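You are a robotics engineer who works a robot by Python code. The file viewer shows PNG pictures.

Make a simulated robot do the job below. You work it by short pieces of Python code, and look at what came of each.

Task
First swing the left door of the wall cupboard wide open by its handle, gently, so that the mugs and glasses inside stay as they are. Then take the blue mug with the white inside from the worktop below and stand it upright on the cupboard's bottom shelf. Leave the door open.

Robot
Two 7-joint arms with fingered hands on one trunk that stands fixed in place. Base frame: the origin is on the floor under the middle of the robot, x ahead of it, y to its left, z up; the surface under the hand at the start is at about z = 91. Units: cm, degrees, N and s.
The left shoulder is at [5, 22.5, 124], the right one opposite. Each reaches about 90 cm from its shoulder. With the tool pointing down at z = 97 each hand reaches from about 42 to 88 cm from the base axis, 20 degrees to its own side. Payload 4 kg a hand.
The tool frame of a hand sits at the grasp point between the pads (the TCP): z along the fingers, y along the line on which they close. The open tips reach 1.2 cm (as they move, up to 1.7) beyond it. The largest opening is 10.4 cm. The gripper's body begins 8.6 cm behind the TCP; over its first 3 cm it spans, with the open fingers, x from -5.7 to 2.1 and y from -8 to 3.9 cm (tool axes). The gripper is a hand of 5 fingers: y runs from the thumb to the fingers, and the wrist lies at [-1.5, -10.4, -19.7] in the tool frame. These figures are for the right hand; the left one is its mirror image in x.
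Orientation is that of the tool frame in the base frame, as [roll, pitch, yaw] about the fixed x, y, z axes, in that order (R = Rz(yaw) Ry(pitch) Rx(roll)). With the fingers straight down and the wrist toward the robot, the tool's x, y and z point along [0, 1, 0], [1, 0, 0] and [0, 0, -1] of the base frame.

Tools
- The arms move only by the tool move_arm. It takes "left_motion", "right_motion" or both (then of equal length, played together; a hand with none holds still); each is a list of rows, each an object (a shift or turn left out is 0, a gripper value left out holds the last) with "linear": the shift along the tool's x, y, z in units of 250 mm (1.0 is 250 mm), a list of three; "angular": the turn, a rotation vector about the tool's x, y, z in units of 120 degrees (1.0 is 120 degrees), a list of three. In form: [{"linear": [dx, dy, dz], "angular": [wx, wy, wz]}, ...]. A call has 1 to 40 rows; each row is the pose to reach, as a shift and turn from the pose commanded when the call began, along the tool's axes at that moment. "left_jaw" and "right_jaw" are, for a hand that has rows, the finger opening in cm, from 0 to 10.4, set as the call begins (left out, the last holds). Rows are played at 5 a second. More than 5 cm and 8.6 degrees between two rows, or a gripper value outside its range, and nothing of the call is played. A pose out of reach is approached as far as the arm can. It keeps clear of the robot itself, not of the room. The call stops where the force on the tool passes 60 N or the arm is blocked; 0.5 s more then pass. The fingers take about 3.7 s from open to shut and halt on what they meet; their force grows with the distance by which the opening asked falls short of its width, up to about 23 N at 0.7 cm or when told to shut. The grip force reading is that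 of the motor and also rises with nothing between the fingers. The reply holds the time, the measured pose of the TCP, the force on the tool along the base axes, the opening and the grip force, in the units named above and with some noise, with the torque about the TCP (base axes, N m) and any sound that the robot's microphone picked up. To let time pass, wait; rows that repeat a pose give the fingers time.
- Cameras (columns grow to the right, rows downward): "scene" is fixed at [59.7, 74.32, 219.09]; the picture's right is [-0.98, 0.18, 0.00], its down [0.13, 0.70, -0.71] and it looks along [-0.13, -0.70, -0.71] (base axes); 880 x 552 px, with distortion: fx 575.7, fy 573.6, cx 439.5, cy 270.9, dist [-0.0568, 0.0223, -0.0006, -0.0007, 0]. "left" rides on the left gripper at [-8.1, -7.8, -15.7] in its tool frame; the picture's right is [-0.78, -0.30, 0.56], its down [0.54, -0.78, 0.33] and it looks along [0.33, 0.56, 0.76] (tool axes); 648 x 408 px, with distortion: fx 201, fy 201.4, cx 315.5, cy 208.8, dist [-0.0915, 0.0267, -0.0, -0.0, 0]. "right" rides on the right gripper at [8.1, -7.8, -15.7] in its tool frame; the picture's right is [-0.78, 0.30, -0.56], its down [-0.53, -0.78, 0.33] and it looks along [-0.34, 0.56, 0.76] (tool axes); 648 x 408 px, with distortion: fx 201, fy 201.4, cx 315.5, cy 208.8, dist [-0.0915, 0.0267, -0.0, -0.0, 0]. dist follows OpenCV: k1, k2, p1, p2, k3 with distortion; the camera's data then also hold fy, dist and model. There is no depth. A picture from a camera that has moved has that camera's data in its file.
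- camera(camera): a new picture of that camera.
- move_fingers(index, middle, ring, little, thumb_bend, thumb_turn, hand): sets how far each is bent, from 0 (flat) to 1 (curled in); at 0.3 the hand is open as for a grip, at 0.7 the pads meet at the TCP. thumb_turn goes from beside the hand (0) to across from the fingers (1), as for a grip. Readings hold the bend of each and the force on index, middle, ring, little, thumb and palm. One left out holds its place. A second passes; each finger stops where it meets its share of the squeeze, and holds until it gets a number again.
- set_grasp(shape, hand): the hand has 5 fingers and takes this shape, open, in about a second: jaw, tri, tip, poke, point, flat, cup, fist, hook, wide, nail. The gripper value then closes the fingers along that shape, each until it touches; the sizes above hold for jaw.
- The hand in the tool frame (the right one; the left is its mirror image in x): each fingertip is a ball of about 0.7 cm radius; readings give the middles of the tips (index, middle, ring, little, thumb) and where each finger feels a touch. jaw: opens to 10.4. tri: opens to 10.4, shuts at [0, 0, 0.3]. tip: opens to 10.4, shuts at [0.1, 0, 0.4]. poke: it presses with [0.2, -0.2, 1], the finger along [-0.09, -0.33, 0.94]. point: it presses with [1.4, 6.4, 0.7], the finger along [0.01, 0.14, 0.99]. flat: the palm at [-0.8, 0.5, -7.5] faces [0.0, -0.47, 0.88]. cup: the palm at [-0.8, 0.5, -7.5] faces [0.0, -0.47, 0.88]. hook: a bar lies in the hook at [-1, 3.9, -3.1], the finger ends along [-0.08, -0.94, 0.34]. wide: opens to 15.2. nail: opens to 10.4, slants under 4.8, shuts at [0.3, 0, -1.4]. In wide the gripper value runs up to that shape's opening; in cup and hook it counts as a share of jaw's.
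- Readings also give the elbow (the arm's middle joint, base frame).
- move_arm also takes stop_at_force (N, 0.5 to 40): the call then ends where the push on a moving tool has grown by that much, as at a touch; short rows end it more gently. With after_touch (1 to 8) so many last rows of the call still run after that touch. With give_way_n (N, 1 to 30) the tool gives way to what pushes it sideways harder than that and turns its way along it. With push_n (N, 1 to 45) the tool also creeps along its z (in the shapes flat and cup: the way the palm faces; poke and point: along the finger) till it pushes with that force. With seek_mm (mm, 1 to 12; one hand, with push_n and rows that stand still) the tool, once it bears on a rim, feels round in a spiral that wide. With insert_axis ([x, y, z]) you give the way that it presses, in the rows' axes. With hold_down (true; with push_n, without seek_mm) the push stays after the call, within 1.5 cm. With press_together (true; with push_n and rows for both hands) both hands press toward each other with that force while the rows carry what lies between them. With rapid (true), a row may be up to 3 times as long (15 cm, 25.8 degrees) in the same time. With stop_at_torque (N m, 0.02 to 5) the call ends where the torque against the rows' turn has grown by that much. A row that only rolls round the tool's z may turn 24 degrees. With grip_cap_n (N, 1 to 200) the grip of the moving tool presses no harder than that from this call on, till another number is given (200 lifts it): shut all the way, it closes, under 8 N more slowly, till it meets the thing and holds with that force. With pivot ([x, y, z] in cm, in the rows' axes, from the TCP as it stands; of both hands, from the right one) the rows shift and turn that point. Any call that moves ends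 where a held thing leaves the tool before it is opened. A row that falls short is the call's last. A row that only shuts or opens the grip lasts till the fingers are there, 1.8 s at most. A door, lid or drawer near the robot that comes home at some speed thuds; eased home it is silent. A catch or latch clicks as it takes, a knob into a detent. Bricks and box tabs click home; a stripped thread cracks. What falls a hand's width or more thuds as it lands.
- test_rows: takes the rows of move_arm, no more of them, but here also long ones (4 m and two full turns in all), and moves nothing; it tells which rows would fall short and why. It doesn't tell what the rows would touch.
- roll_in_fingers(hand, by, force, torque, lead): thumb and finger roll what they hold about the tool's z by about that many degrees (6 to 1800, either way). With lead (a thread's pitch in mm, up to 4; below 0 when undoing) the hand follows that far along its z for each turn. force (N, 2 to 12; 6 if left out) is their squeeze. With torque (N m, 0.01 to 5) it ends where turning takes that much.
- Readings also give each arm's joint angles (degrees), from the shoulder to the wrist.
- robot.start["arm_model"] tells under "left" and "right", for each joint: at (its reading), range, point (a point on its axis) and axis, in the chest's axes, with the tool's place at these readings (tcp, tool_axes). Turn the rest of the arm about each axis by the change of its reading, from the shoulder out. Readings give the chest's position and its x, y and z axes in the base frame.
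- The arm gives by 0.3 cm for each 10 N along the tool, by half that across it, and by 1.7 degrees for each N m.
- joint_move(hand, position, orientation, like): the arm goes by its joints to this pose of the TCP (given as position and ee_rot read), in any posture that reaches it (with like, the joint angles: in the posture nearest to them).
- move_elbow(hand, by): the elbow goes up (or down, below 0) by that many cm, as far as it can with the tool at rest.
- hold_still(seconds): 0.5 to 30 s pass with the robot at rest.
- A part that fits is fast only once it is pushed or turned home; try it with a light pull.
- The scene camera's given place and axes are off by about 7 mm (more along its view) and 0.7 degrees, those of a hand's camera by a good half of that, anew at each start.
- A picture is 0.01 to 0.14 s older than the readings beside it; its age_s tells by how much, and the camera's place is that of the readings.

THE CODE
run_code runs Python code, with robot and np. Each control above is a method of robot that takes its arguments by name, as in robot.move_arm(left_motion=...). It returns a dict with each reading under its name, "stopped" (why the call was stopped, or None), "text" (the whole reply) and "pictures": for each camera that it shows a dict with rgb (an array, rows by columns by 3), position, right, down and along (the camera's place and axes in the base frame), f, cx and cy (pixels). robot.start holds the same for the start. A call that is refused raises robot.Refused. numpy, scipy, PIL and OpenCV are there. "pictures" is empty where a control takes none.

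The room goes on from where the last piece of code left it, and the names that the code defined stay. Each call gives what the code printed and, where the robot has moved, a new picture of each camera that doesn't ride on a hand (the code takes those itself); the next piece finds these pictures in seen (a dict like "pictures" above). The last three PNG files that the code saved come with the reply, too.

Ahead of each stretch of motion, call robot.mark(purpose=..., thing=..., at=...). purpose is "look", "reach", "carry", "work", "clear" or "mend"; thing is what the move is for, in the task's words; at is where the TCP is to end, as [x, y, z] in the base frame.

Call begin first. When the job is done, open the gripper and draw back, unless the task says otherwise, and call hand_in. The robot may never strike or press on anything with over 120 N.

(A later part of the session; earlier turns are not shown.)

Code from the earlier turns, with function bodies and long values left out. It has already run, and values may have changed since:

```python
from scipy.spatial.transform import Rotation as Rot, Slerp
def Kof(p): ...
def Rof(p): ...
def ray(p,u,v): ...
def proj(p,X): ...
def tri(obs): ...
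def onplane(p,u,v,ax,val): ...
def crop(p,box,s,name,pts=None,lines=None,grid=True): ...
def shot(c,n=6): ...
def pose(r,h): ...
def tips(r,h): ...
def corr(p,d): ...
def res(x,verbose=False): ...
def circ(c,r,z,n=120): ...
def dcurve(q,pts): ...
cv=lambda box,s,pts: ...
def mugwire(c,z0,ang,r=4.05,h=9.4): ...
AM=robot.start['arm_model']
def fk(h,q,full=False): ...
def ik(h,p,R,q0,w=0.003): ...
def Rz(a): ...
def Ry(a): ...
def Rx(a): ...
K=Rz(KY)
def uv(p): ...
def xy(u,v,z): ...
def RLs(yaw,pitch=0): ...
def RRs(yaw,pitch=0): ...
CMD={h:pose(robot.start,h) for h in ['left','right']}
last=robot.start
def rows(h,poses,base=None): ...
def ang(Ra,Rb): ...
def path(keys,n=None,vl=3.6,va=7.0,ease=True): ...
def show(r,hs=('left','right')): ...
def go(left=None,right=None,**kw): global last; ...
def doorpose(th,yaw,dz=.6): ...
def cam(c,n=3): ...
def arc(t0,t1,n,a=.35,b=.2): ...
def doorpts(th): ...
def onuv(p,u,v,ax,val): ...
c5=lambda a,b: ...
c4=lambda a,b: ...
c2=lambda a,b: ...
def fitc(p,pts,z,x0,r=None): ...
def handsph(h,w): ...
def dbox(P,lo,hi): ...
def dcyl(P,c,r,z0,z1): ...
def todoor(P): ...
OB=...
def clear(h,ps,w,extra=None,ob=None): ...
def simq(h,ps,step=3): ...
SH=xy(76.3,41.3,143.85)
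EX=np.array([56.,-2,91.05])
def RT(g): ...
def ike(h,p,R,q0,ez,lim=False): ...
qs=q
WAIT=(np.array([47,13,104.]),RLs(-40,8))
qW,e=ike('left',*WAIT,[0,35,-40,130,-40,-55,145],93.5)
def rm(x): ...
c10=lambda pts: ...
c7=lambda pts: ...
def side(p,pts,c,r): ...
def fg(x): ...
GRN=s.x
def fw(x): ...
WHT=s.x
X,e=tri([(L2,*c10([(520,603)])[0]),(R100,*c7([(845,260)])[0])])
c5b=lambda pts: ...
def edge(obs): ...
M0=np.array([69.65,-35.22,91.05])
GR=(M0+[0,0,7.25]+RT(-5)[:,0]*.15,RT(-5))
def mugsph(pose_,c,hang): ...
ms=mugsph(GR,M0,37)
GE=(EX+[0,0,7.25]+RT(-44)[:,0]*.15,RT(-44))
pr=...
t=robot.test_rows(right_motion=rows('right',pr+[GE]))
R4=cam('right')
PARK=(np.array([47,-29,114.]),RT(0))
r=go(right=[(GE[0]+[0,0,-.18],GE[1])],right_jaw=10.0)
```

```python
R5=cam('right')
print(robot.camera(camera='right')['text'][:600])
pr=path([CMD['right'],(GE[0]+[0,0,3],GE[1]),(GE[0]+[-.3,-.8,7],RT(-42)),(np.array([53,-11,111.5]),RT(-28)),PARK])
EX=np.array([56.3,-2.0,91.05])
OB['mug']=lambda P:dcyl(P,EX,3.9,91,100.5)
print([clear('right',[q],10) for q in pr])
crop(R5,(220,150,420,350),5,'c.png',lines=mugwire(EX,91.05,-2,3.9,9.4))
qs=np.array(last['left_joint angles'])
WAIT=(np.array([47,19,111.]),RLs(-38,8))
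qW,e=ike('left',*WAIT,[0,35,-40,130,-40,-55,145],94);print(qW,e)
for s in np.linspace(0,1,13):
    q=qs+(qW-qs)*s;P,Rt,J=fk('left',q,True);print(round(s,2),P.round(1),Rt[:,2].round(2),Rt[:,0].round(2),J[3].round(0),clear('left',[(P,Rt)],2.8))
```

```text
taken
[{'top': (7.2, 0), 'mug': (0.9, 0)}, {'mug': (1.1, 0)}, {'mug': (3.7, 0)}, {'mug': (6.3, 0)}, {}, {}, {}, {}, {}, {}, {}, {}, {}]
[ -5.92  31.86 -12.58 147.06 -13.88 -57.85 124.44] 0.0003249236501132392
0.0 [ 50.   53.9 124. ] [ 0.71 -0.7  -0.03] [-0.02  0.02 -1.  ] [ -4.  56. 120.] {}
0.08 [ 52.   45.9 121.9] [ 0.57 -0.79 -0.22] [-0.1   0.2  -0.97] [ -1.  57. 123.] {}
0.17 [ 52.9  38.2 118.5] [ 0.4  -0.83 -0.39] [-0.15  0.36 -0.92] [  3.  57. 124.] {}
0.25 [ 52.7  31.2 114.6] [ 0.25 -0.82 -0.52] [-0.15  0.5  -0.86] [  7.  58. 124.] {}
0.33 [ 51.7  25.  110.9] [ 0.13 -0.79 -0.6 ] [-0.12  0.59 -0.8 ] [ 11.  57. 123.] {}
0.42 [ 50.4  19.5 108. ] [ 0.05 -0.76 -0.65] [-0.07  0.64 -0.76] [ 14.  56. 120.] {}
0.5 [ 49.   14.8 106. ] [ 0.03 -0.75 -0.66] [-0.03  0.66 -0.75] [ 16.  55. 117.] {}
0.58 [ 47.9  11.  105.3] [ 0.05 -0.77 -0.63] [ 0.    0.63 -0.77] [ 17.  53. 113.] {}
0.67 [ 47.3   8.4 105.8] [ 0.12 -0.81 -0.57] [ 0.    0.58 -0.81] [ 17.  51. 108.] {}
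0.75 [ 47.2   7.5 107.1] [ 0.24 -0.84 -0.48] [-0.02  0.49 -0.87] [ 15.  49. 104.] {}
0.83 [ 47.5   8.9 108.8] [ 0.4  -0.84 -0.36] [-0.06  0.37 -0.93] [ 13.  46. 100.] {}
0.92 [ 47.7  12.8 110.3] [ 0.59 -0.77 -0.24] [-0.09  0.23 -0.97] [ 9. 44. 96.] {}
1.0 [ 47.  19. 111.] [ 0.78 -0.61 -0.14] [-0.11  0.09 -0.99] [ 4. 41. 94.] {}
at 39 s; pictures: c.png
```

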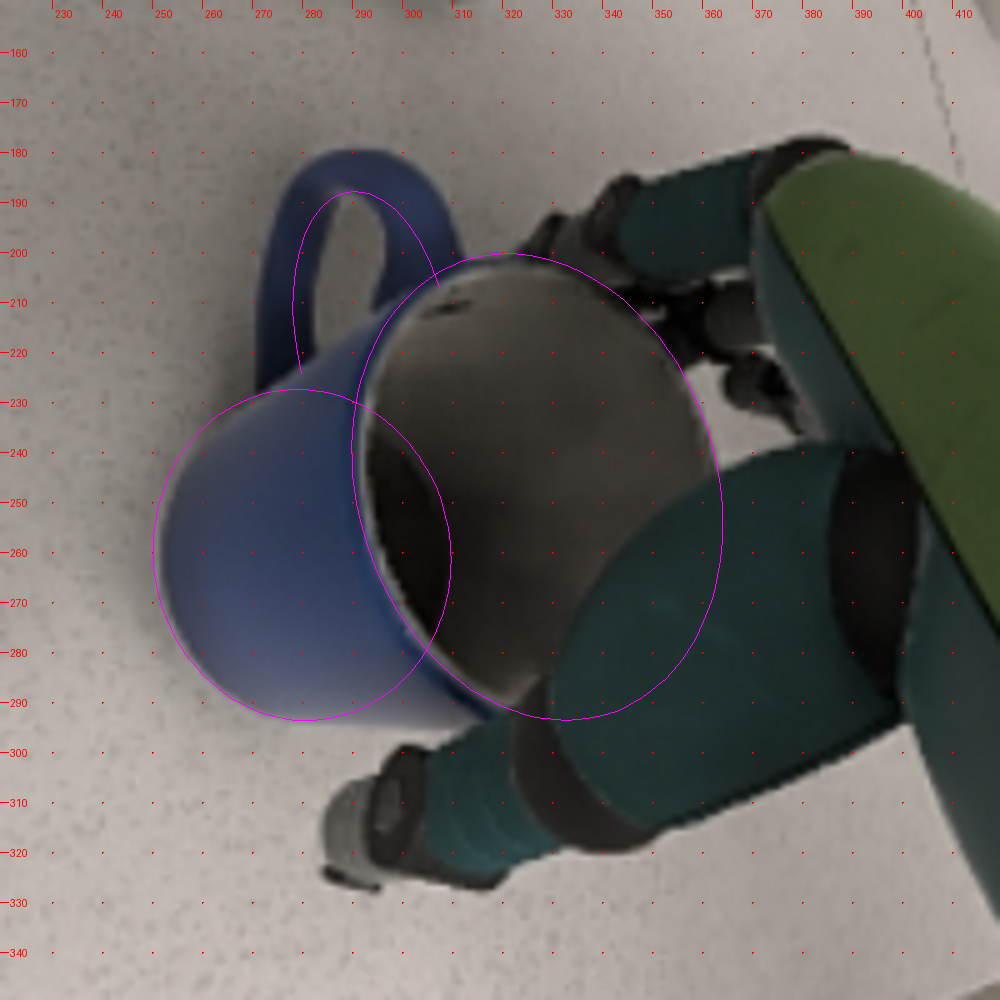

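```python
r=go(right=pr)
R6=cam('right')
crop(R6,(0,0,648,408),2,'a.png',lines=mugwire(EX,91.05,-2,3.9,9.4))
qs=np.array(last['left_joint angles'])
WAIT=(np.array([46,12,106.5]),RLs(-38,8))
qW,e=ike('left',*WAIT,[0,35,-40,130,-40,-55,145],92.5);print(qW,e)
for s in np.linspace(0,1,13):
    q=qs+(qW-qs)*s;P,Rt,J=fk('left',q,True);print(round(s,2),P.round(1),Rt[:,2].round(2),Rt[:,0].round(2),J[3].round(0),J[5].round(0),clear('left',[(P,Rt)],2.8))
GL=(EX+[0,0,6.4]+Rz(-40)@[.2,0,0],RLs(-40,8))
q=qW
for p,R in path([WAIT,(GL[0]-GL[1][:,2]*9,GL[1]),GL])[1::2]+path([GL,(np.array([58,6,130]),RLs(-35,8)),(xy(60,40,152.5),RLs(-30,8)),(SH+[0,0,8],RLs(-30,8))])[2::3]:
    q,e=ik('left',p,R,q);print(p.round(1),q.round(0),round(e,2),fk('left',q,True)[2][3].round(0))
```

```text
t 42.0 stopped: None
right {'position': [47.09, -29.18, 114.0], 'ee_rot': [179.7, 0.1, 90.0], 'wrist_force': [-0.2, 0.1, 0.7], 'wrist_torque': [0.02, 0.0, -0.01], 'width': 9.57, 'gripper_force': 0.0, 'bend': [0.32, 0.31, 0.32, 0.31, 0.34, 0.98], 'finger forces': [0.1, 0.0, 0.0, 0.1, 0.1, 0.0], 'fingertips': [[0.57, 5.69, 0.28], [-1.13, 5.66, 0.37], [-2.82, 5.64, -0.08], [-4.34, 5.57, -1.88], [0.03, -5.72, 0.19]], 'joint angles': [120.6, 73.8, -105.1, 127.0, 75.2, -74.2, 55.5], 'elbow': [15.52, -55.49, 129.5]}
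{"right joints allow a turn about the tool's z of": [130.0, -210.0]}
[ -3.89  27.81 -32.47 142.27 -36.07 -59.99 134.07] 9.709428971608522e-05
0.0 [ 50.   53.9 124. ] [ 0.71 -0.7  -0.03] [-0.02  0.02 -1.  ] [ -4.  56. 120.] [ 29.  60. 123.] {}
0.08 [ 52.2  46.  120.4] [ 0.56 -0.79 -0.25] [-0.13  0.21 -0.97] [ -1.  57. 123.] [ 32.  56. 124.] {}
0.17 [ 53.1  38.7 115.5] [ 0.39 -0.81 -0.44] [-0.2   0.39 -0.9 ] [  3.  58. 124.] [ 36.  51. 123.] {}
0.25 [ 52.8  32.1 110.3] [ 0.22 -0.78 -0.58] [-0.21  0.54 -0.81] [  8.  57. 124.] [ 38.  45. 121.] {}
0.33 [ 51.8  26.2 105.4] [ 0.1  -0.73 -0.67] [-0.18  0.65 -0.74] [ 11.  57. 122.] [ 39.  40. 118.] {}
0.42 [ 50.4  20.7 101.5] [ 0.03 -0.69 -0.72] [-0.13  0.72 -0.69] [ 15.  56. 120.] [ 39.  34. 116.] {'top': (7.7, 0)}
0.5 [48.9 15.6 98.8] [ 0.01 -0.67 -0.74] [-0.08  0.74 -0.67] [ 17.  54. 116.] [ 38.  29. 113.] {'top': (5.0, 0)}
0.58 [47.6 10.9 97.5] [ 0.04 -0.69 -0.72] [-0.05  0.72 -0.69] [ 18.  53. 112.] [ 36.  25. 111.] {'top': (3.8, 0)}
0.67 [46.7  7.  97.8] [ 0.12 -0.74 -0.66] [-0.04  0.67 -0.75] [ 18.  50. 107.] [ 34.  21. 109.] {'top': (4.0, 0), 'mug': (6.7, 0)}
0.75 [46.3  4.7 99.5] [ 0.24 -0.79 -0.56] [-0.06  0.57 -0.82] [ 16.  48. 102.] [ 31.  19. 108.] {'top': (5.2, 0), 'mug': (5.5, 0)}
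0.83 [ 46.3   4.5 101.9] [ 0.4  -0.81 -0.43] [-0.09  0.43 -0.9 ] [13. 45. 98.] [ 29.  17. 108.] {'top': (7.2, 0), 'mug': (6.0, 0)}
0.92 [ 46.5   6.9 104.5] [ 0.59 -0.76 -0.28] [-0.11  0.26 -0.96] [ 9. 41. 95.] [ 26.  16. 108.] {}
1.0 [ 46.   12.  106.5] [ 0.78 -0.61 -0.14] [-0.11  0.09 -0.99] [ 5. 38. 93.] [ 24.  16. 108.] {}
[ 46.8   8.8 103.1] [ -4.  23. -37. 135. -43. -56. 137.] 0.0 [ 4. 35. 91.]
[48.8  4.6 99.3] [ -2.  17. -40. 125. -49. -51. 141.] 0.0 [ 5. 32. 90.]
[52.8  0.7 97.7] [  3.  11. -42. 115. -51. -50. 142.] 0.0 [ 9. 28. 90.]
[56.5 -2.1 97.4] [  9.   6. -42. 107. -52. -49. 143.] 0.0 [12. 25. 90.]
[ 56.4  -1.5 101.8] [ 11.   6. -42. 113. -46. -54. 136.] 0.0 [13. 25. 90.]
[ 56.4   0.1 111.1] [ 19.   4. -40. 122. -36. -67. 123.] 0.0 [18. 24. 91.]
[ 56.9   2.7 121.3] [ 32.   0. -34. 127. -27. -81. 112.] 0.0 [25. 21. 95.]
[ 58.3   6.9 131.9] [ 49.  -2. -24. 125. -18. -94. 104.] 0.0 [ 32.  21. 102.]
[ 61.2  12.4 142.4] [ 66.  -0. -14. 115. -10. -99.  98.] 0.0 [ 38.  22. 112.]
[ 66.4  16.6 150.3] [ 79.   2. -10.  97.  -6. -93.  95.] 0.0 [ 40.  23. 119.]
[ 74.7  16.7 153.3] [ 87.   1. -10.  75.  -6. -79.  97.] 0.0 [ 40.  23. 124.]
[ 83.3  14.  152.3] [ 95.  -3. -11.  48.  -9. -61. 102.] 0.0 [ 40.  20. 129.]
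at 42 s; pictures: scene, a.png
```

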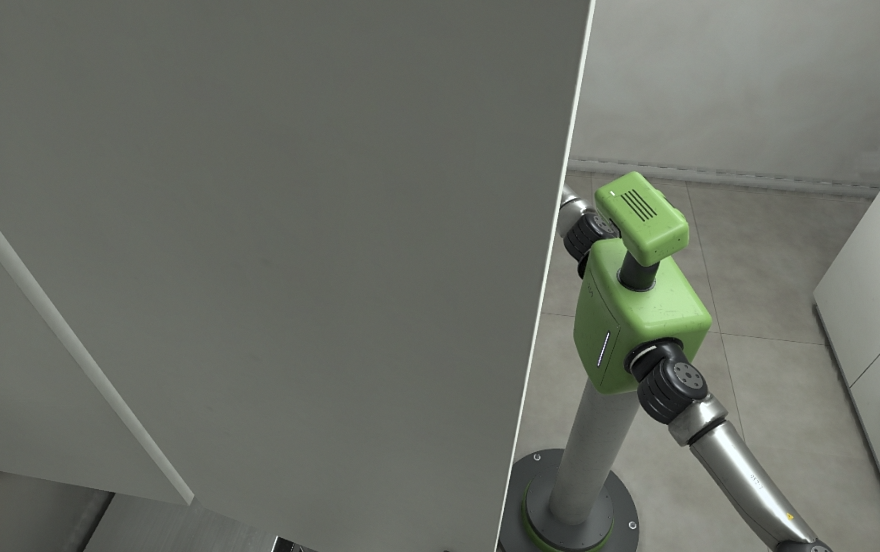

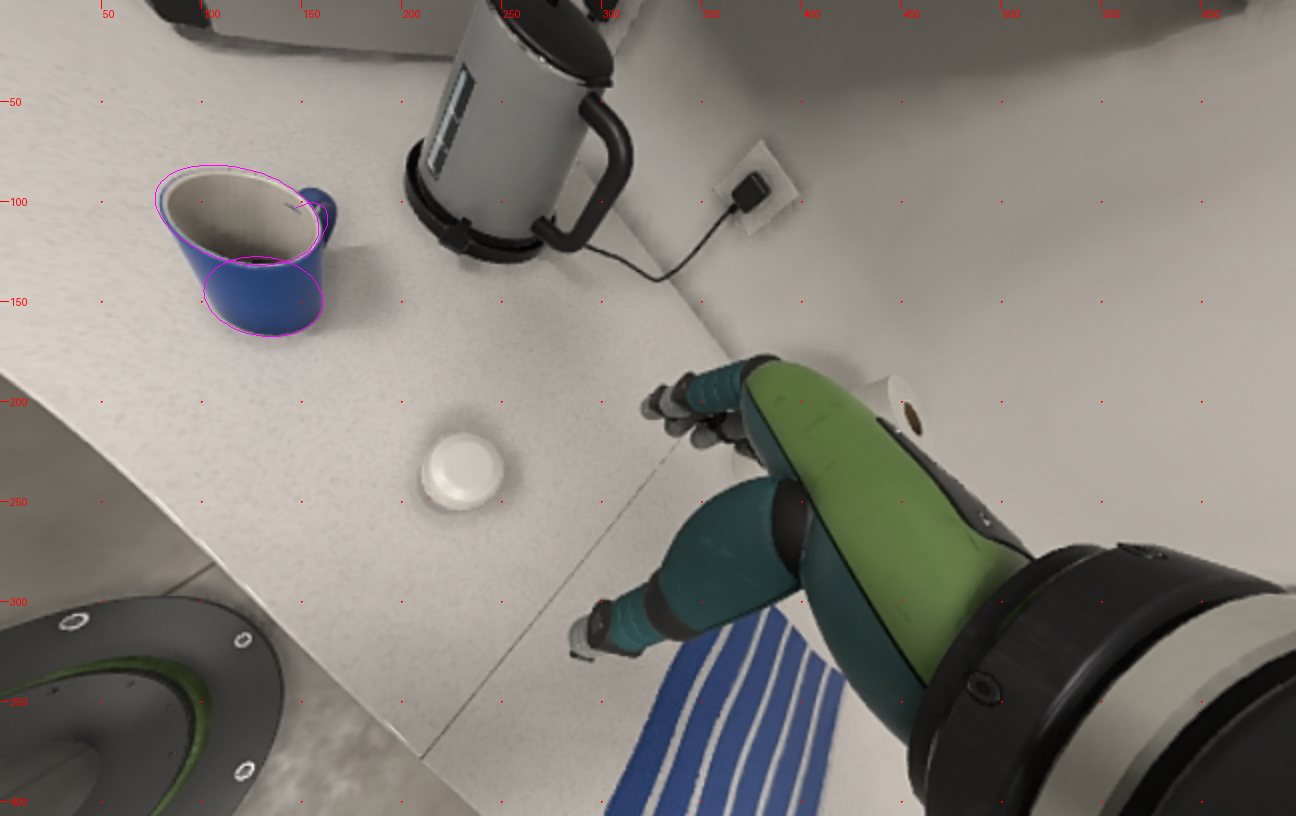

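```python
cands=[]
for P_ in[(52,20,113),(50,14,111),(48,11,108),(52,26,114),(50,30,112),(48,12,110)]:
  for yaw,pit in[(-40,8),(-45,16),(-45,24)]:
    for ez in(92,95):
        Wp=(np.array(P_,float),RLs(yaw,pit));q1,e=ike('left',*Wp,[0,35,-30,130,-30,-55,135],ez)
        if q1[3]>142.5 or e>.05: continue
        tr=[fk('left',qs+(q1-qs)*s) for s in np.linspace(0,1,16)]
        zmin=min(t[0][2] for t in tr);ymin=min(t[0][1] for t in tr)
        print(P_,yaw,pit,ez,q1.round(0),'dip',round(P_[2]-zmin,1),'over',round(P_[1]-ymin,1),clear('left',tr,2.8))
```

```text
(52, 20, 113) -40 8 92 [  3.  24.  -6. 140.   1. -58. 109.] dip 1.4 over 13.5 {}
(52, 20, 113) -40 8 95 [  5.  34. -11. 140.  -3. -58. 122.] dip 3.5 over 9.9 {}
(52, 20, 113) -45 16 92 [  8.  22.  -1. 140.  14. -67.  94.] dip 0.0 over 13.2 {}
(52, 20, 113) -45 16 95 [  8.  33.  -6. 140.  12. -64. 106.] dip 1.3 over 10.0 {}
(52, 20, 113) -45 24 92 [ 14.  17.   0. 140.  15. -81.  86.] dip 0.0 over 13.2 {}
(52, 20, 113) -45 24 95 [ 14.  30.  -6. 140.  16. -77.  99.] dip 1.0 over 9.8 {}
(50, 14, 111) -40 8 92 [  4.  24. -22. 142. -17. -61. 121.] dip 6.3 over 9.6 {'mug': (6.3, 11)}
(50, 14, 111) -40 8 95 [  9.  34. -29. 142. -20. -64. 132.] dip 8.1 over 6.2 {'mug': (7.7, 11)}
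(48, 11, 108) -40 8 92 [  1.  26. -31. 141. -30. -60. 129.] dip 8.3 over 7.6 {'top': (6.0, 9), 'mug': (4.2, 11)}
(48, 11, 108) -40 8 95 [  8.  35. -40. 141. -31. -66. 140.] dip 10.0 over 4.0 {'top': (4.4, 9), 'mug': (6.3, 12)}
(52, 26, 114) -40 8 92 [  1.  23.   9. 139.  17. -56.  97.] dip 0.0 over 17.2 {}
(52, 26, 114) -40 8 95 [ -1.  34.   5. 139.  13. -53. 110.] dip 0.0 over 13.9 {}
(52, 26, 114) -45 16 92 [  7.  21.  13. 138.  28. -68.  84.] dip 0.0 over 16.8 {}
(52, 26, 114) -45 16 95 [  4.  33.   9. 138.  27. -62.  96.] dip 0.0 over 13.6 {}
(52, 26, 114) -45 24 92 [ 14.  16.  14. 138.  26. -82.  76.] dip 0.0 over 17.0 {}
(52, 26, 114) -45 24 95 [ 11.  31.   8. 138.  28. -75.  90.] dip 0.0 over 13.3 {}
(50, 30, 112) -40 8 92 [ -7.  23.  19. 138.  28. -49.  89.] dip 0.0 over 20.0 {}
(50, 30, 112) -40 8 95 [-11.  33.  15. 138.  22. -45. 103.] dip 0.0 over 17.2 {}
(50, 30, 112) -45 16 92 [ -1.  23.  22. 137.  38. -62.  78.] dip 0.0 over 19.2 {}
(50, 30, 112) -45 16 95 [ -6.  33.  19. 137.  36. -55.  89.] dip 0.0 over 16.6 {}
(50, 30, 112) -45 24 92 [  5.  21.  22. 138.  35. -76.  74.] dip 0.0 over 18.8 {}
(50, 30, 112) -45 24 95 [  1.  33.  18. 138.  36. -68.  85.] dip 0.0 over 16.1 {}
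at 42 s; pictures: none, as the robot has not moved
```

```python
from scipy.optimize import minimize
PRE=(GL[0]-GL[1][:,2]*8.5,GL[1])
rg=np.array(AM['left']['range'])
def cost(q1,v=False):
    tr=[fk('left',qs+(q1-qs)*s) for s in np.linspace(0,1,11)]
    Ps=np.array([t[0] for t in tr]+[PRE[0]]);Rs=[t[1] for t in tr]+[PRE[1]]
    ln=np.linalg.norm(np.diff(Ps,axis=0),axis=1).sum();an=sum(ang(Rs[i],Rs[i+1]) for i in range(len(Rs)-1))
    dip=Ps[-2,2]-Ps[:-1,2].min();J=fk('left',q1,True)[2];rest_=np.linalg.norm(Ps[-1]-Ps[-2])
    if v: print(round(ln,1),round(an),round(dip,1),J[3],Ps.round(0).tolist())
    return ln+.15*an+3*max(0,dip-2)**2+max(0,J[3][2]-100)**2+max(0,104-Ps[:-1,2].min())**2+max(0,14-rest_)**2
for q1 in([5,34,-11,138,-3,-58,122],[5,34,-20,135,150,55,-40]):
    s=minimize(cost,np.array(q1,float),method='L-BFGS-B',bounds=[(a+4,b-4) for a,b in rg],options=dict(maxiter=60,eps=1e-3))
    print(s.x.round(0));cost(s.x,True);Wp=fk('left',s.x);print(Wp[0],Wp[1].T)
    q=s.x;cands.append(s.x)
    for p,R in path([Wp,PRE,GL])[2::3]+path([GL,(np.array([58,6,130]),RLs(-35,8)),(xy(60,40,152.5),RLs(-30,8)),(SH+[0,0,8],RLs(-30,8))])[4::5]:
        q,e=ik('left',p,R,q);print('  ',p.round(1),q.round(0),round(e,2),fk('left',q,True)[2][3].round(0))
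```

```text
[ 13.  47. -32. 120.  -8. -27. 141.]
60.8 86 0.0 [ 12.36  47.37 100.42] [[50.0, 54.0, 124.0], [53.0, 49.0, 122.0], [55.0, 43.0, 119.0], [57.0, 38.0, 116.0], [58.0, 32.0, 113.0], [58.0, 27.0, 110.0], [58.0, 22.0, 107.0], [58.0, 18.0, 106.0], [57.0, 15.0, 105.0], [57.0, 14.0, 104.0], [56.0, 14.0, 104.0], [50.0, 3.0, 99.0]]
[ 56.35  14.5  103.92] [[-0.08  0.08 -0.99]
 [ 0.85  0.52 -0.02]
 [ 0.52 -0.85 -0.11]]
   [ 50.7   7.8 100.5] [  1.  27. -36. 127. -35. -45. 140.] 0.0 [ 7. 38. 92.]
   [52.1  0.8 98. ] [  3.  11. -42. 116. -52. -51. 142.] 0.0 [ 8. 28. 90.]
   [ 56.3  -0.6 107.8] [ 16.   5. -41. 119. -39. -63. 128.] 0.0 [16. 24. 91.]
   [ 57.3   3.9 124.8] [ 37.  -0. -32. 127. -24. -86. 110.] 0.0 [28. 21. 97.]
   [ 61.2  12.4 142.4] [ 66.   1. -16. 115.  -8. -99. 100.] 0.0 [ 38.  23. 112.]
   [ 71.6  17.3 152.9] [ 85.   3. -11.  83.  -4. -85.  97.] 0.0 [ 40.  24. 123.]
   [ 84.9  13.4 152. ] [ 97.  -3. -13.  41.  -8. -57. 104.] 0.0 [ 39.  20. 130.]
[ 16.  47. -45. 129. 150.  58. -22.]
64.0 49 0.0 [ 13.42  47.16 100.55] [[50.0, 54.0, 124.0], [53.0, 49.0, 124.0], [56.0, 44.0, 123.0], [58.0, 38.0, 121.0], [59.0, 32.0, 119.0], [60.0, 27.0, 117.0], [59.0, 22.0, 114.0], [58.0, 19.0, 112.0], [57.0, 16.0, 109.0], [55.0, 15.0, 107.0], [54.0, 15.0, 104.0], [50.0, 3.0, 99.0]]
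[ 53.6   15.37 104.06] [[-0.11  0.09 -0.99]
 [ 0.64  0.77  0.  ]
 [ 0.76 -0.64 -0.14]]
   [ 49.9   8.  100.5] [ 13.  35. -53. 128. 136.  64. -24.] 0.0 [13. 41. 95.]
   [52.3  0.7 97.9] [ 17.  22. -58. 116. 131.  64. -24.] 0.0 [15. 34. 93.]
   [ 56.3  -0.6 107.8] [ 28.  16. -54. 119. 144.  73. -38.] 0.0 [22. 31. 95.]
   [ 57.3   3.9 124.8] [ 47.  13. -42. 127. 164.  92. -54.] 0.0 [ 31.  29. 102.]
   [ 61.2  12.4 142.4] [ 64.  -9.  -9. 115. 164.  97. -91.] 0.0 [ 37.  17. 111.]
   [ 71.6  17.3 152.9] [ 84.  -9.   3.  83. 164.  83. -95.] 0.0 [ 40.  17. 123.]
   [ 84.9  13.4 152. ] [ 97.  -9.   2.  41. 161.  56. -83.] 0.0 [ 39.  17. 130.]
at 42 s; pictures: none, as the robot has not moved
```

```python
WAIT=(np.array([54,15,105.]),RLs(-54,8))
qW,e=ike('left',*WAIT,[10,45,-30,125,-10,-32,140],99.5);print(qW,e);cost(qW,True)
tr=[fk('left',qs+(qW-qs)*s) for s in np.linspace(0,1,16)];c_=clear('left',tr,2.8);print(c_)
assert all(v[0]>5 for v in c_.values())
robot.mark(purpose='reach',thing='blue mug with the white inside',at=GL[0].round(1).tolist())
r=robot.joint_move(hand='left',position=WAIT[0].tolist(),orientation=Rot.from_matrix(WAIT[1]).as_euler('xyz',degrees=True).tolist(),like=qW.round(1).tolist())
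last=r;show(r,['left']);assert not r['stopped']
CMD['left']=WAIT
pl=path([WAIT,(np.array([50.6,8.6,101.2]),RLs(-45,8)),PRE],n=12);c_=clear('left',pl,10.4);print(c_,clear('left',pl,3))
assert np.linalg.norm(pose(r,'left')[0]-WAIT[0])<.6 and all(v[0]>1.5 for v in c_.values())
r=go(left=pl,left_jaw=10.4)
L7=cam('left');R7=cam('right');w=mugwire(EX,91.05,-2,3.85,9.4)
crop(L7,(200,140,460,380),4,'a.png',lines=w,pts=tips(r,'left'))
crop(R7,(0,0,300,260),4,'b.png',lines=w,pts=tips(r,'left'))
```

```text
[  8.28  45.94 -28.19 126.9  -10.5  -35.42 139.4 ] 1.625388507708982e-05
62.3 91 0.9 [10.35 46.99 99.5 ] [[50.0, 54.0, 124.0], [53.0, 48.0, 122.0], [54.0, 42.0, 118.0], [55.0, 36.0, 115.0], [56.0, 30.0, 111.0], [56.0, 25.0, 108.0], [56.0, 20.0, 106.0], [55.0, 16.0, 104.0], [55.0, 14.0, 104.0], [54.0, 13.0, 104.0], [54.0, 15.0, 105.0], [50.0, 3.0, 99.0]]
{}
t 46.0 stopped: None
left {'position': [53.99, 15.08, 104.95], 'ee_rot': [179.1, 82.0, 125.0], 'wrist_force': [0.0, 0.2, -0.1], 'wrist_torque': [-0.04, -0.04, -0.01], 'width': 2.87, 'gripper_force': 0.2, 'bend': [0.6, 0.6, 0.59, 0.59, 0.59, 1.0], 'finger forces': [0.0, 0.1, 0.0, 0.0, 0.0, 0.0], 'fingertips': [[-0.66, 2.0, 0.36], [1.08, 2.11, 0.37], [2.72, 2.16, -0.02], [4.27, 2.4, -1.2], [-0.03, -2.2, 0.31]], 'joint angles': [8.4, 46.1, -28.3, 126.7, -10.4, -35.0, 139.4], 'elbow': [10.51, 47.36, 99.24]}
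{}
{'top': (2.7, 11), 'mug': (5.1, 11)} {'top': (2.7, 11), 'mug': (3.4, 11)}
t 48.7 stopped: None
left {'position': [49.97, 3.24, 98.68], 'ee_rot': [179.8, 82.1, 139.7], 'wrist_force': [0.4, 0.2, 0.5], 'wrist_torque': [0.03, 0.0, -0.01], 'width': 10.17, 'gripper_force': 0.0, 'bend': [0.3, 0.3, 0.3, 0.34, 0.32, 0.97], 'finger forces': [0.0, 0.0, 0.0, 0.0, 0.0, 0.0], 'fingertips': [[-0.6, 5.78, 0.28], [1.12, 5.91, 0.44], [2.75, 6.02, 0.01], [4.31, 5.33, -1.76], [-0.05, -5.87, 0.19]], 'joint angles': [-2.2, 13.5, -38.9, 122.0, -50.0, -48.5, 139.2], 'elbow': [5.44, 29.68, 89.75]}
{"left joints allow a turn about the tool's z of": [290.0, -70.0]}
at 49 s; pictures: scene, a.png, b.png
```

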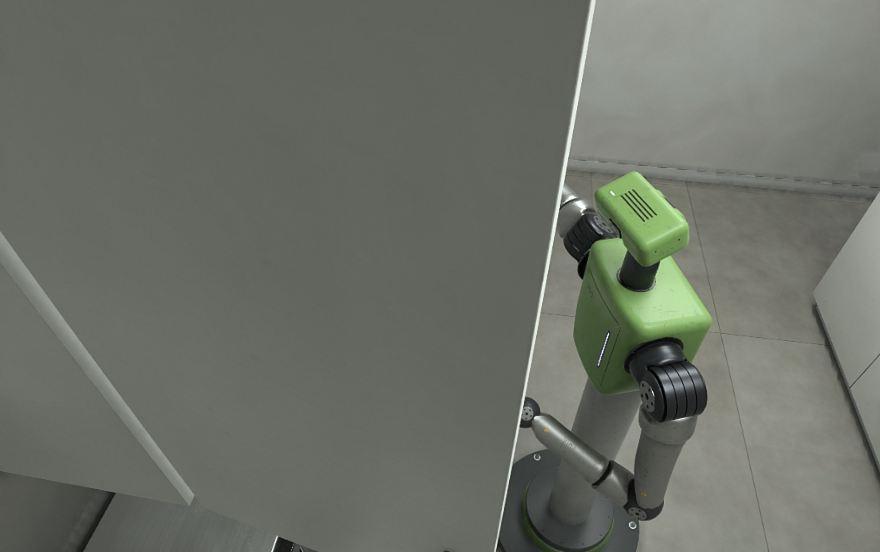

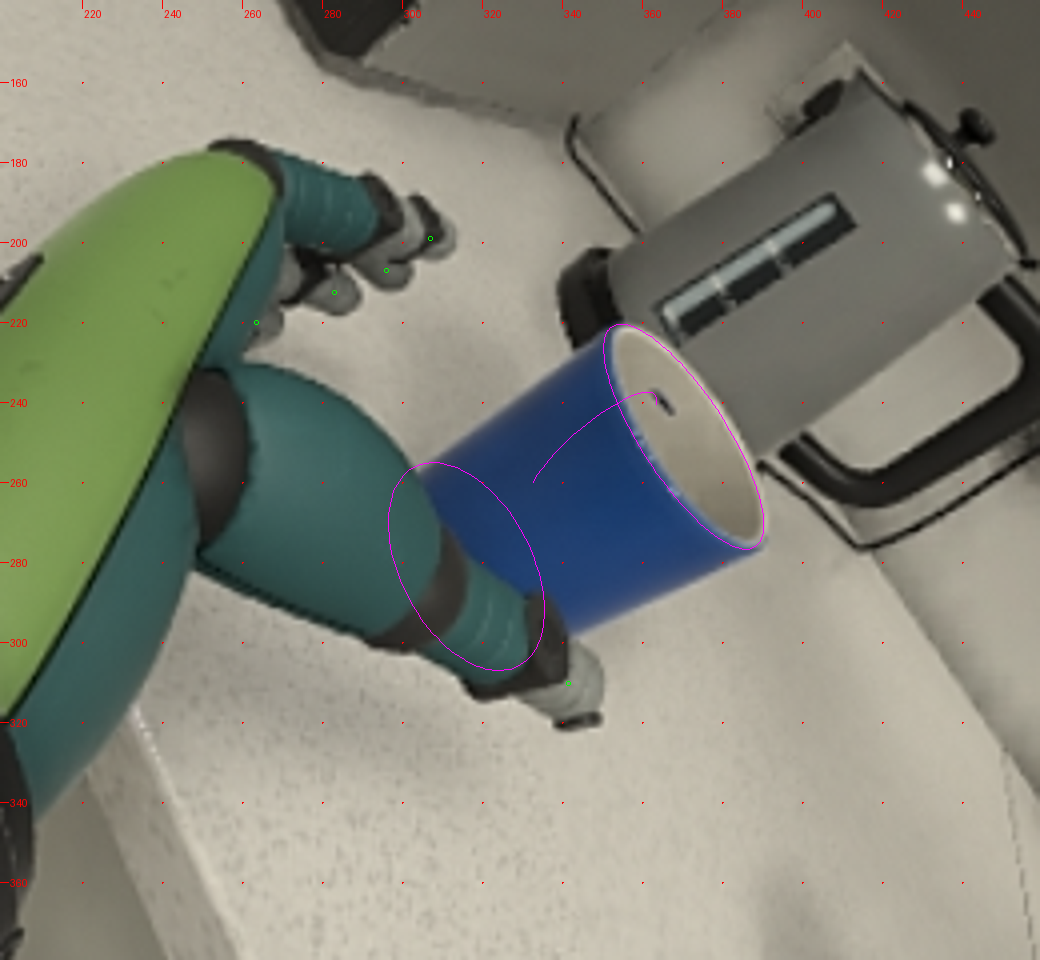

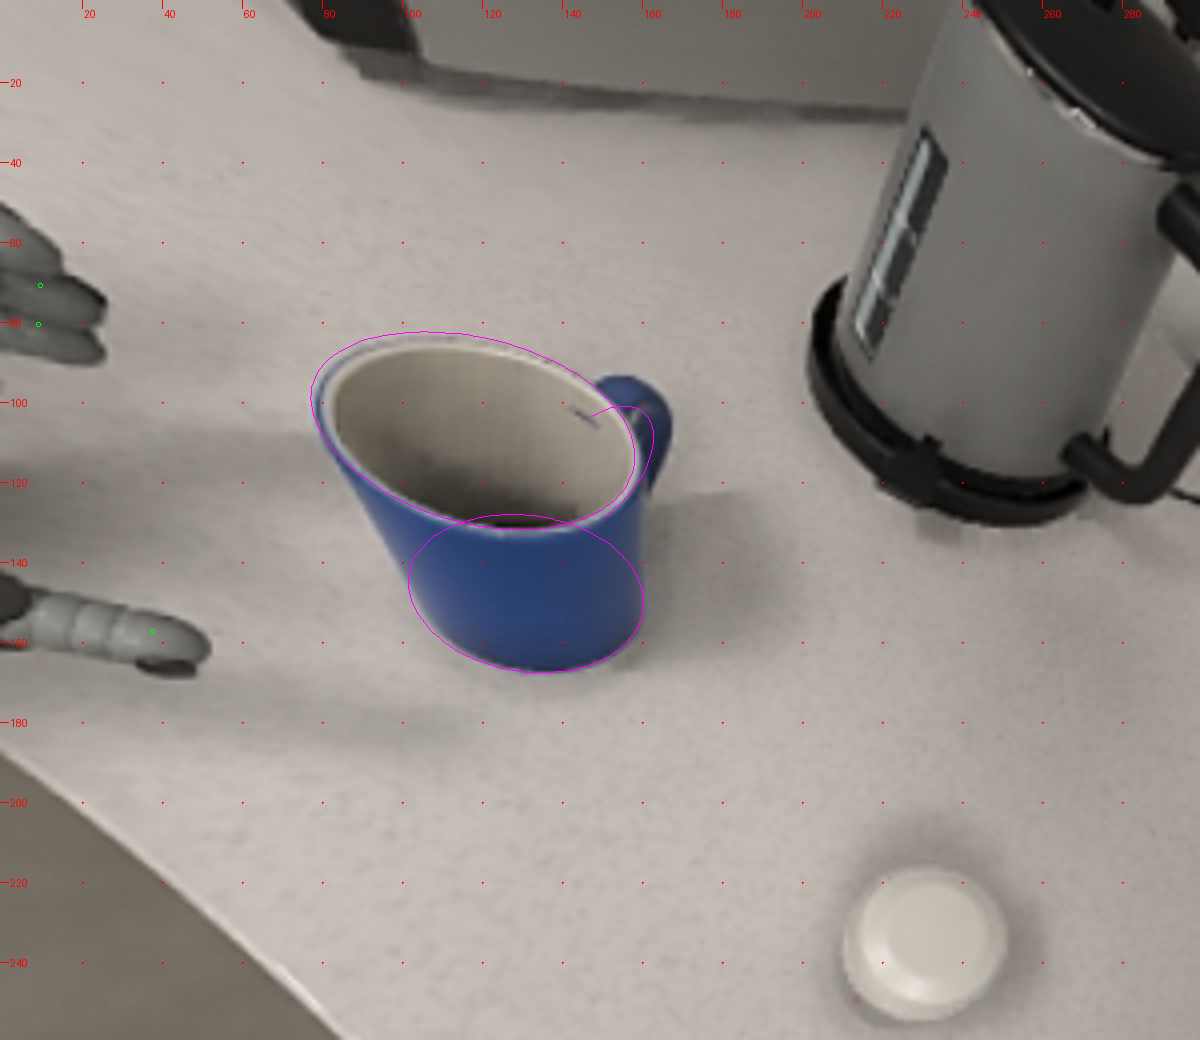

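```python
EX=np.array([56.3,-2.05,91.05])
GL=(EX+[0,0,6.5]+Rz(-40)@[.1,0,0],RLs(-40,8))
pl=path([CMD['left'],GL],n=7);print(clear('left',pl,10.4))
r=go(left=pl)
assert not r['stopped'] and max(r['left_finger forces'])<1
L8=cam('left')
r=go(left=[GL],left_jaw=6.7,grip_cap_n=16)
L9=cam('left');R9=cam('right');w=mugwire(EX,91.05,-2,3.85,9.4)
crop(L8,(220,150,420,350),5,'c.png',lines=w)
crop(L9,(220,150,420,350),5,'a.png',lines=w,pts=tips(r,'left'))
crop(R9,(0,0,300,260),4,'b.png',lines=w,pts=tips(r,'left'))
```

```text
{'top': (1.6, 6), 'mug': (1.2, 6)}
t 50.6 stopped: None
left {'position': [56.36, -2.18, 97.55], 'ee_rot': [-179.8, 82.1, 139.9], 'wrist_force': [0.5, 1.1, 0.5], 'wrist_torque': [-0.03, 0.03, -0.01], 'width': 10.17, 'gripper_force': 0.1, 'bend': [0.3, 0.3, 0.3, 0.34, 0.32, 0.97], 'finger forces': [0.0, 0.0, 0.1, 0.1, 0.0, 0.0], 'fingertips': [[-0.6, 5.78, 0.28], [1.12, 5.91, 0.44], [2.75, 6.02, 0.01], [4.31, 5.33, -1.76], [-0.05, -5.87, 0.19]], 'joint angles': [7.5, 4.7, -40.4, 107.2, -51.7, -47.1, 140.8], 'elbow': [11.05, 23.96, 89.45]}
{"left joints allow a turn about the tool's z of": [340.0, -40.0]}
t 52.1 stopped: None
left {'position': [56.37, -2.17, 97.5], 'ee_rot': [179.2, 82.1, 138.9], 'wrist_force': [0.9, -1.0, -0.4], 'mean force': [0.34, -0.26, 0.0], 'wrist_torque': [0.06, 0.0, -0.01], 'width': 7.93, 'gripper_force': 15.6, 'bend': [0.42, 0.41, 0.41, 0.44, 0.38, 0.99], 'finger forces': [8.1, 2.3, 1.6, 0.0, 11.8, 0.1], 'fingertips': [[-0.63, 4.39, 0.38], [1.16, 4.47, 0.43], [2.84, 4.54, -0.02], [4.22, 4.34, -1.36], [0.02, -4.36, 0.38]], 'touch': [[-0.62, 4.03, 0.02], [1.08, 3.88, 0.26], [2.7, 4.04, 0.17], None, [-0.05, -3.79, 0.02]], 'joint angles': [7.5, 4.7, -40.4, 107.2, -51.7, -47.1, 140.7], 'elbow': [11.17, 24.21, 89.48]}
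{"left joints allow a turn about the tool's z of": [340.0, -40.0]}
at 52 s; pictures: scene, c.png, a.png, b.png
```

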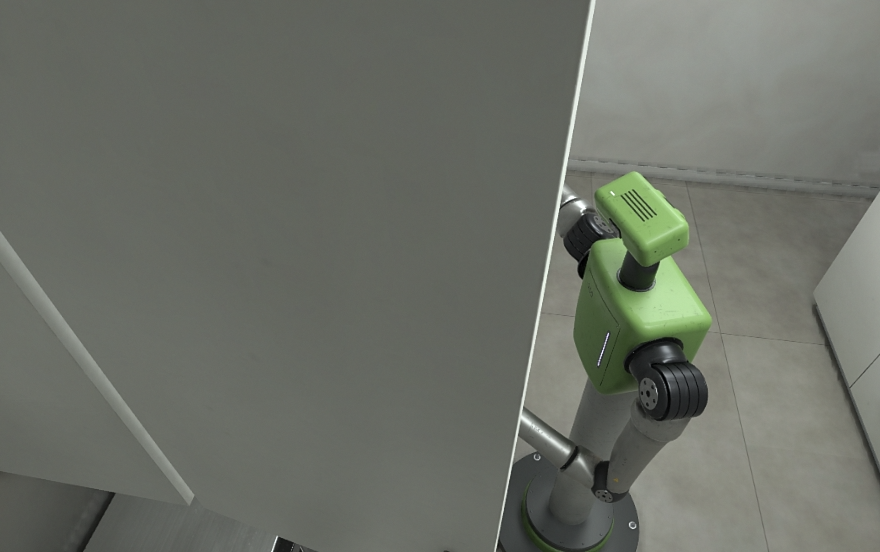

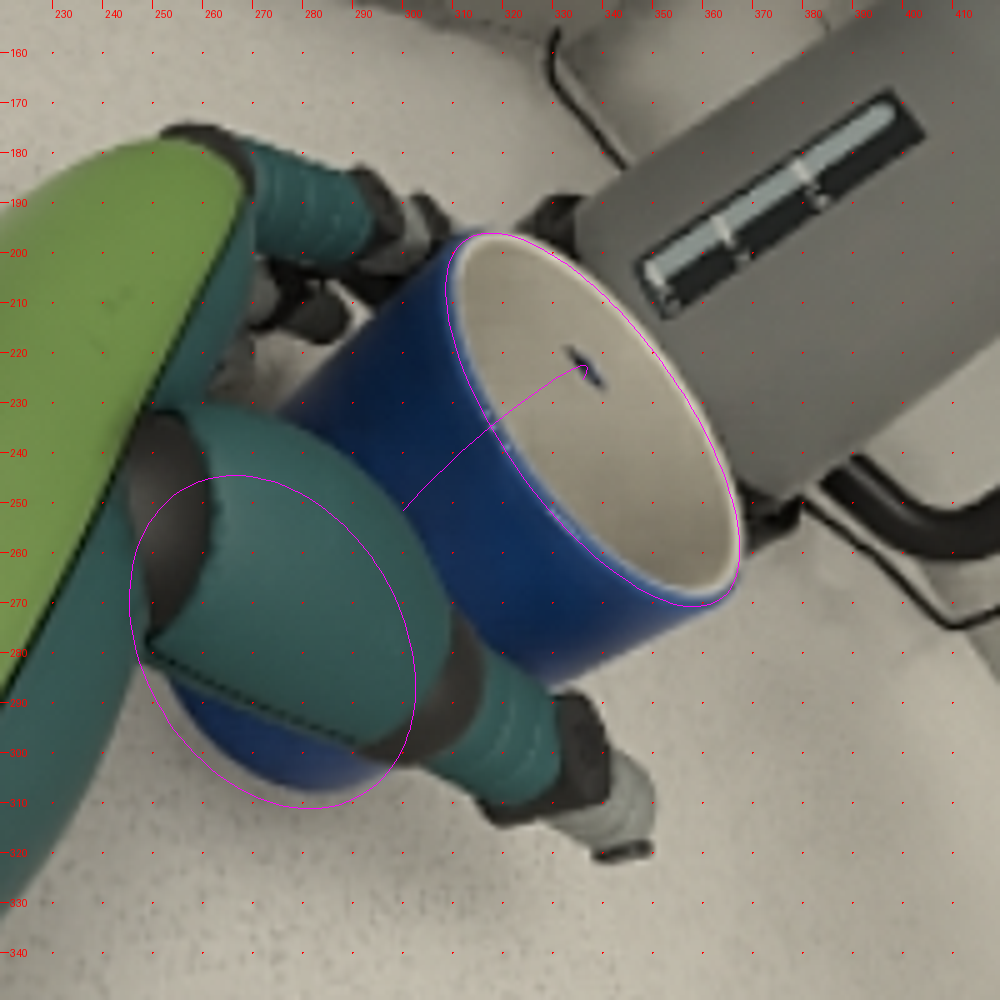

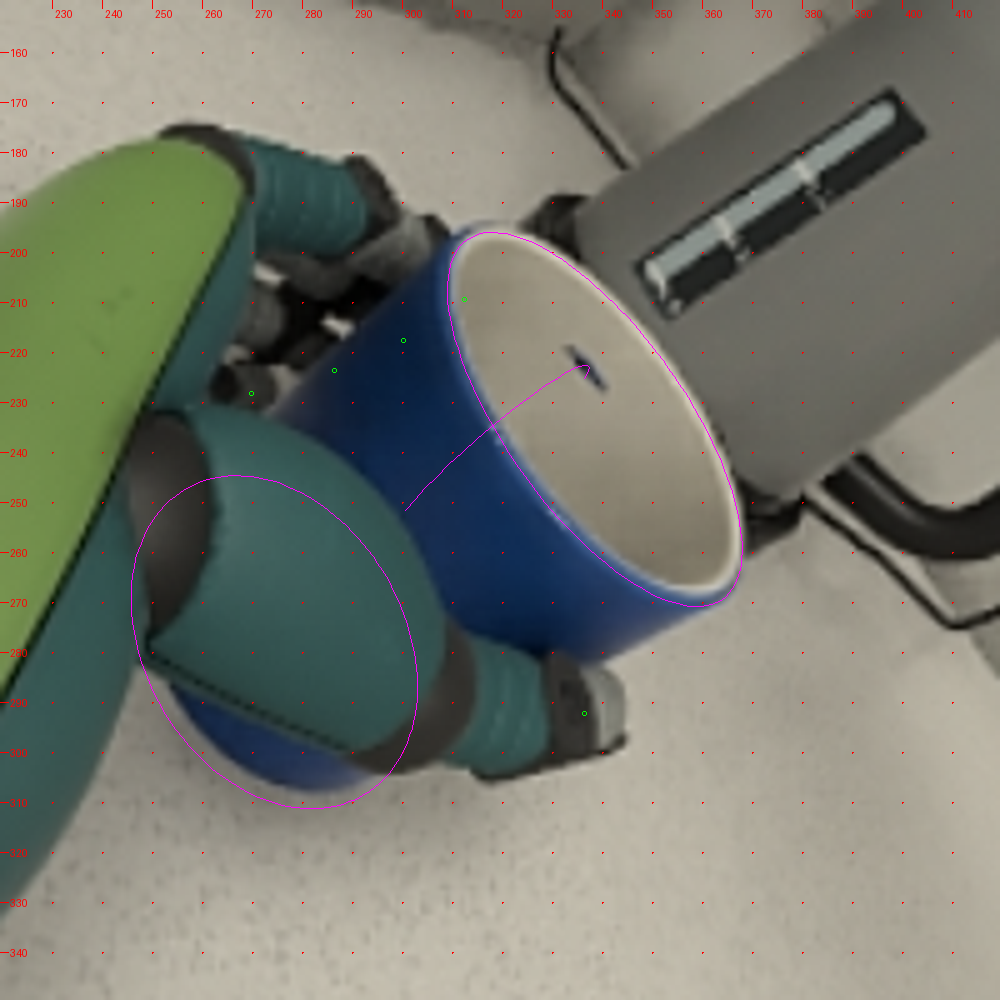

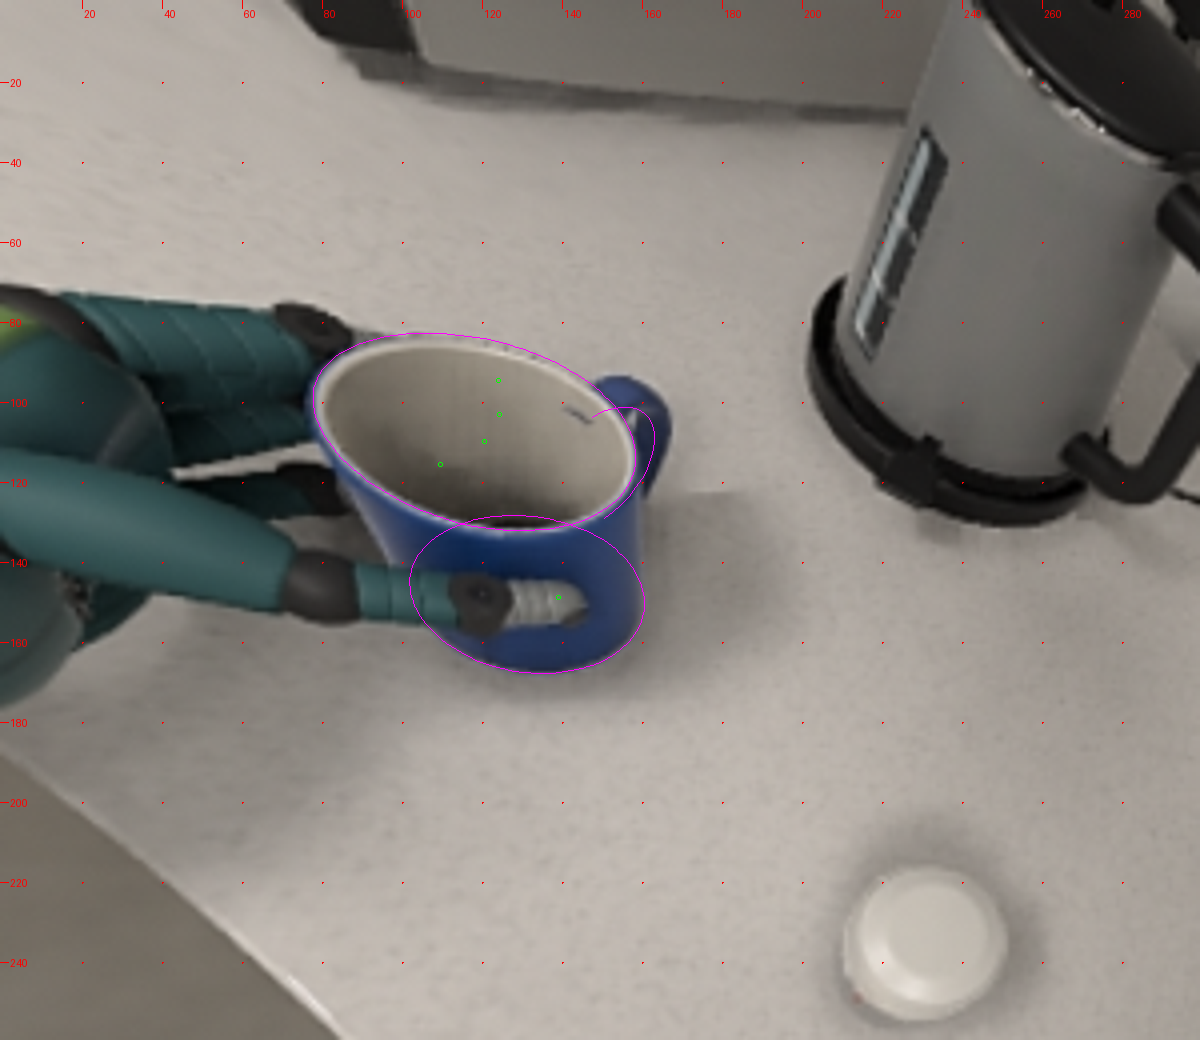

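```python
OB.pop('mug',None)
OB['green']=lambda P:np.minimum(dcyl(P@K,[81.1,53.2],4.1,144,153.5),dcyl(P@K,[84.8,48.6],1.6,145,153))
OB['white']=lambda P:np.minimum.reduce([dcyl(P@K,[85.4,35.3],4.0,144,153.5),dcyl(P@K,[85.1,41.8],.8,145,153),dcyl(P@K,[85.1,40.3],.8,145,153)])
msL=mugsph(GL,EX,-1)
SH=xy(76.5,41.3,143.9);RP=RLs(-30,8)
GP=(SH+[0,0,6.5]+Rz(-30)@[.1,0,0],RP)
FRONT=(xy(63,41,152.8),RP)
pl=path([GL,(GL[0]+[0,.3,5],GL[1]),(np.array([58.5,7,126]),RLs(-36,8)),(xy(55,38,149),RLs(-31,8)),FRONT],vl=3.2)
pin=path([FRONT,(GP[0]+[0,0,1.6],RP)])
print(len(pl),clear('left',pl,7.6,msL));print(clear('left',pin,7.6,msL));print(clear('left',[GP],7.6,msL),clear('left',[GP],10))
t=robot.test_rows(left_motion=rows('left',pl+pin+[GP]));print(t['text'][:200]);assert t['text'].startswith('every')
simq('left',pl+pin,4)
robot.mark(purpose='carry',thing='blue mug with the white inside',at=GP[0].round(1).tolist())
r=go(left=pl)
L10=cam('left',5)
def held(r):
    p,R=pose(r,'left');return [p+((w_-GL[0])@GL[1])@R.T for w_ in mugwire(EX,91.05,-2,3.85,9.4)]
env=[circ(GRN[:2],GRN[2],GRN[3]),circ(GRN[:2],GRN[2],143.9),circ(WHT[:2],WHT[2],WHT[3]),circ(WHT[:2],WHT[2],143.9),np.array([xy(70.4,v,143.9) for v in np.linspace(25,63,20)]),circ(SH,3.85,143.9)]
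crop(L10,(0,0,648,408),2,'a.png')
crop(L10,(220,130,460,370),5,'b.png',lines=held(r)+env)
```

```text
25 {'shelf': (4.6, 24), 'top': (0.8, 0)}
{'shelf': (1.6, 4), 'green': (2.4, 4), 'white': (2.4, 4)}
{'shelf': (-0.0, 0), 'green': (2.4, 0), 'white': (2.4, 0)} {'shelf': (1.7, 0), 'green': (2.1, 0), 'white': (4.7, 0)}
every row is in reach
left fingertips at the last pose, as now bent (base frame): [[88.7, 16.5, 150.9], [88.5, 16.7, 149.3], [88.0, 17.0, 147.6], [86.6, 17.5, 146.4], [84.2, 9.0, 150.3]]
3 [ 56.4  -1.6 104.2] [ 12.   4. -40. 115. -43. -56. 130.] 0.0 [14. 24. 90.]
7 [ 57.5   1.9 115.5] [ 24.   3. -35. 124. -29. -71. 117.] 0.0 [21. 23. 93.]
11 [ 58.6   7.5 127. ] [ 40.   2. -25. 127. -17. -87. 106.] 0.0 [29. 23. 98.]
15 [ 59.5  13.4 139.2] [ 60.   2. -14. 121.  -8. -99.  98.] 0.0 [ 36.  23. 108.]
19 [ 64.3  17.1 148.8] [ 76.   3.  -9. 103.  -4. -96.  95.] 0.0 [ 39.  24. 118.]
23 [ 72.4  17.3 152.5] [ 85.   2. -10.  81.  -5. -83.  96.] 0.0 [ 40.  23. 123.]
27 [ 81.1  14.6 152.3] [ 92.  -2. -11.  57.  -8. -67. 101.] 0.0 [ 40.  21. 127.]
29 [ 86.1  12.9 152. ] [100.  -4. -12.  34. -10. -53. 105.] 0.0 [ 39.  19. 132.]
t 57.5 stopped: None
left {'position': [73.11, 17.18, 152.88], 'ee_rot': [179.1, 81.9, 148.9], 'wrist_force': [0.4, 0.4, -3.1], 'wrist_torque': [-0.02, 0.0, -0.01], 'width': 7.88, 'gripper_force': 16.3, 'bend': [0.42, 0.41, 0.41, 0.45, 0.39, 0.99], 'finger forces': [7.7, 2.4, 1.6, 0.1, 11.8, 0.0], 'fingertips': [[-0.63, 4.39, 0.38], [1.16, 4.47, 0.43], [2.84, 4.54, -0.02], [4.22, 4.34, -1.36], [0.02, -4.36, 0.38]], 'touch': [[-0.67, 4.06, -0.12], [1.07, 3.86, 0.28], [2.71, 3.82, 0.21], None, [0.06, -3.9, 0.04]], 'joint angles': [88.7, 12.3, -24.0, 79.0, 6.9, -81.7, 107.8], 'elbow': [39.04, 29.23, 125.2]}
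{"left joints allow a turn about the tool's z of": [190.0, -110.0]}
at 57 s; pictures: scene, a.png, b.png
```

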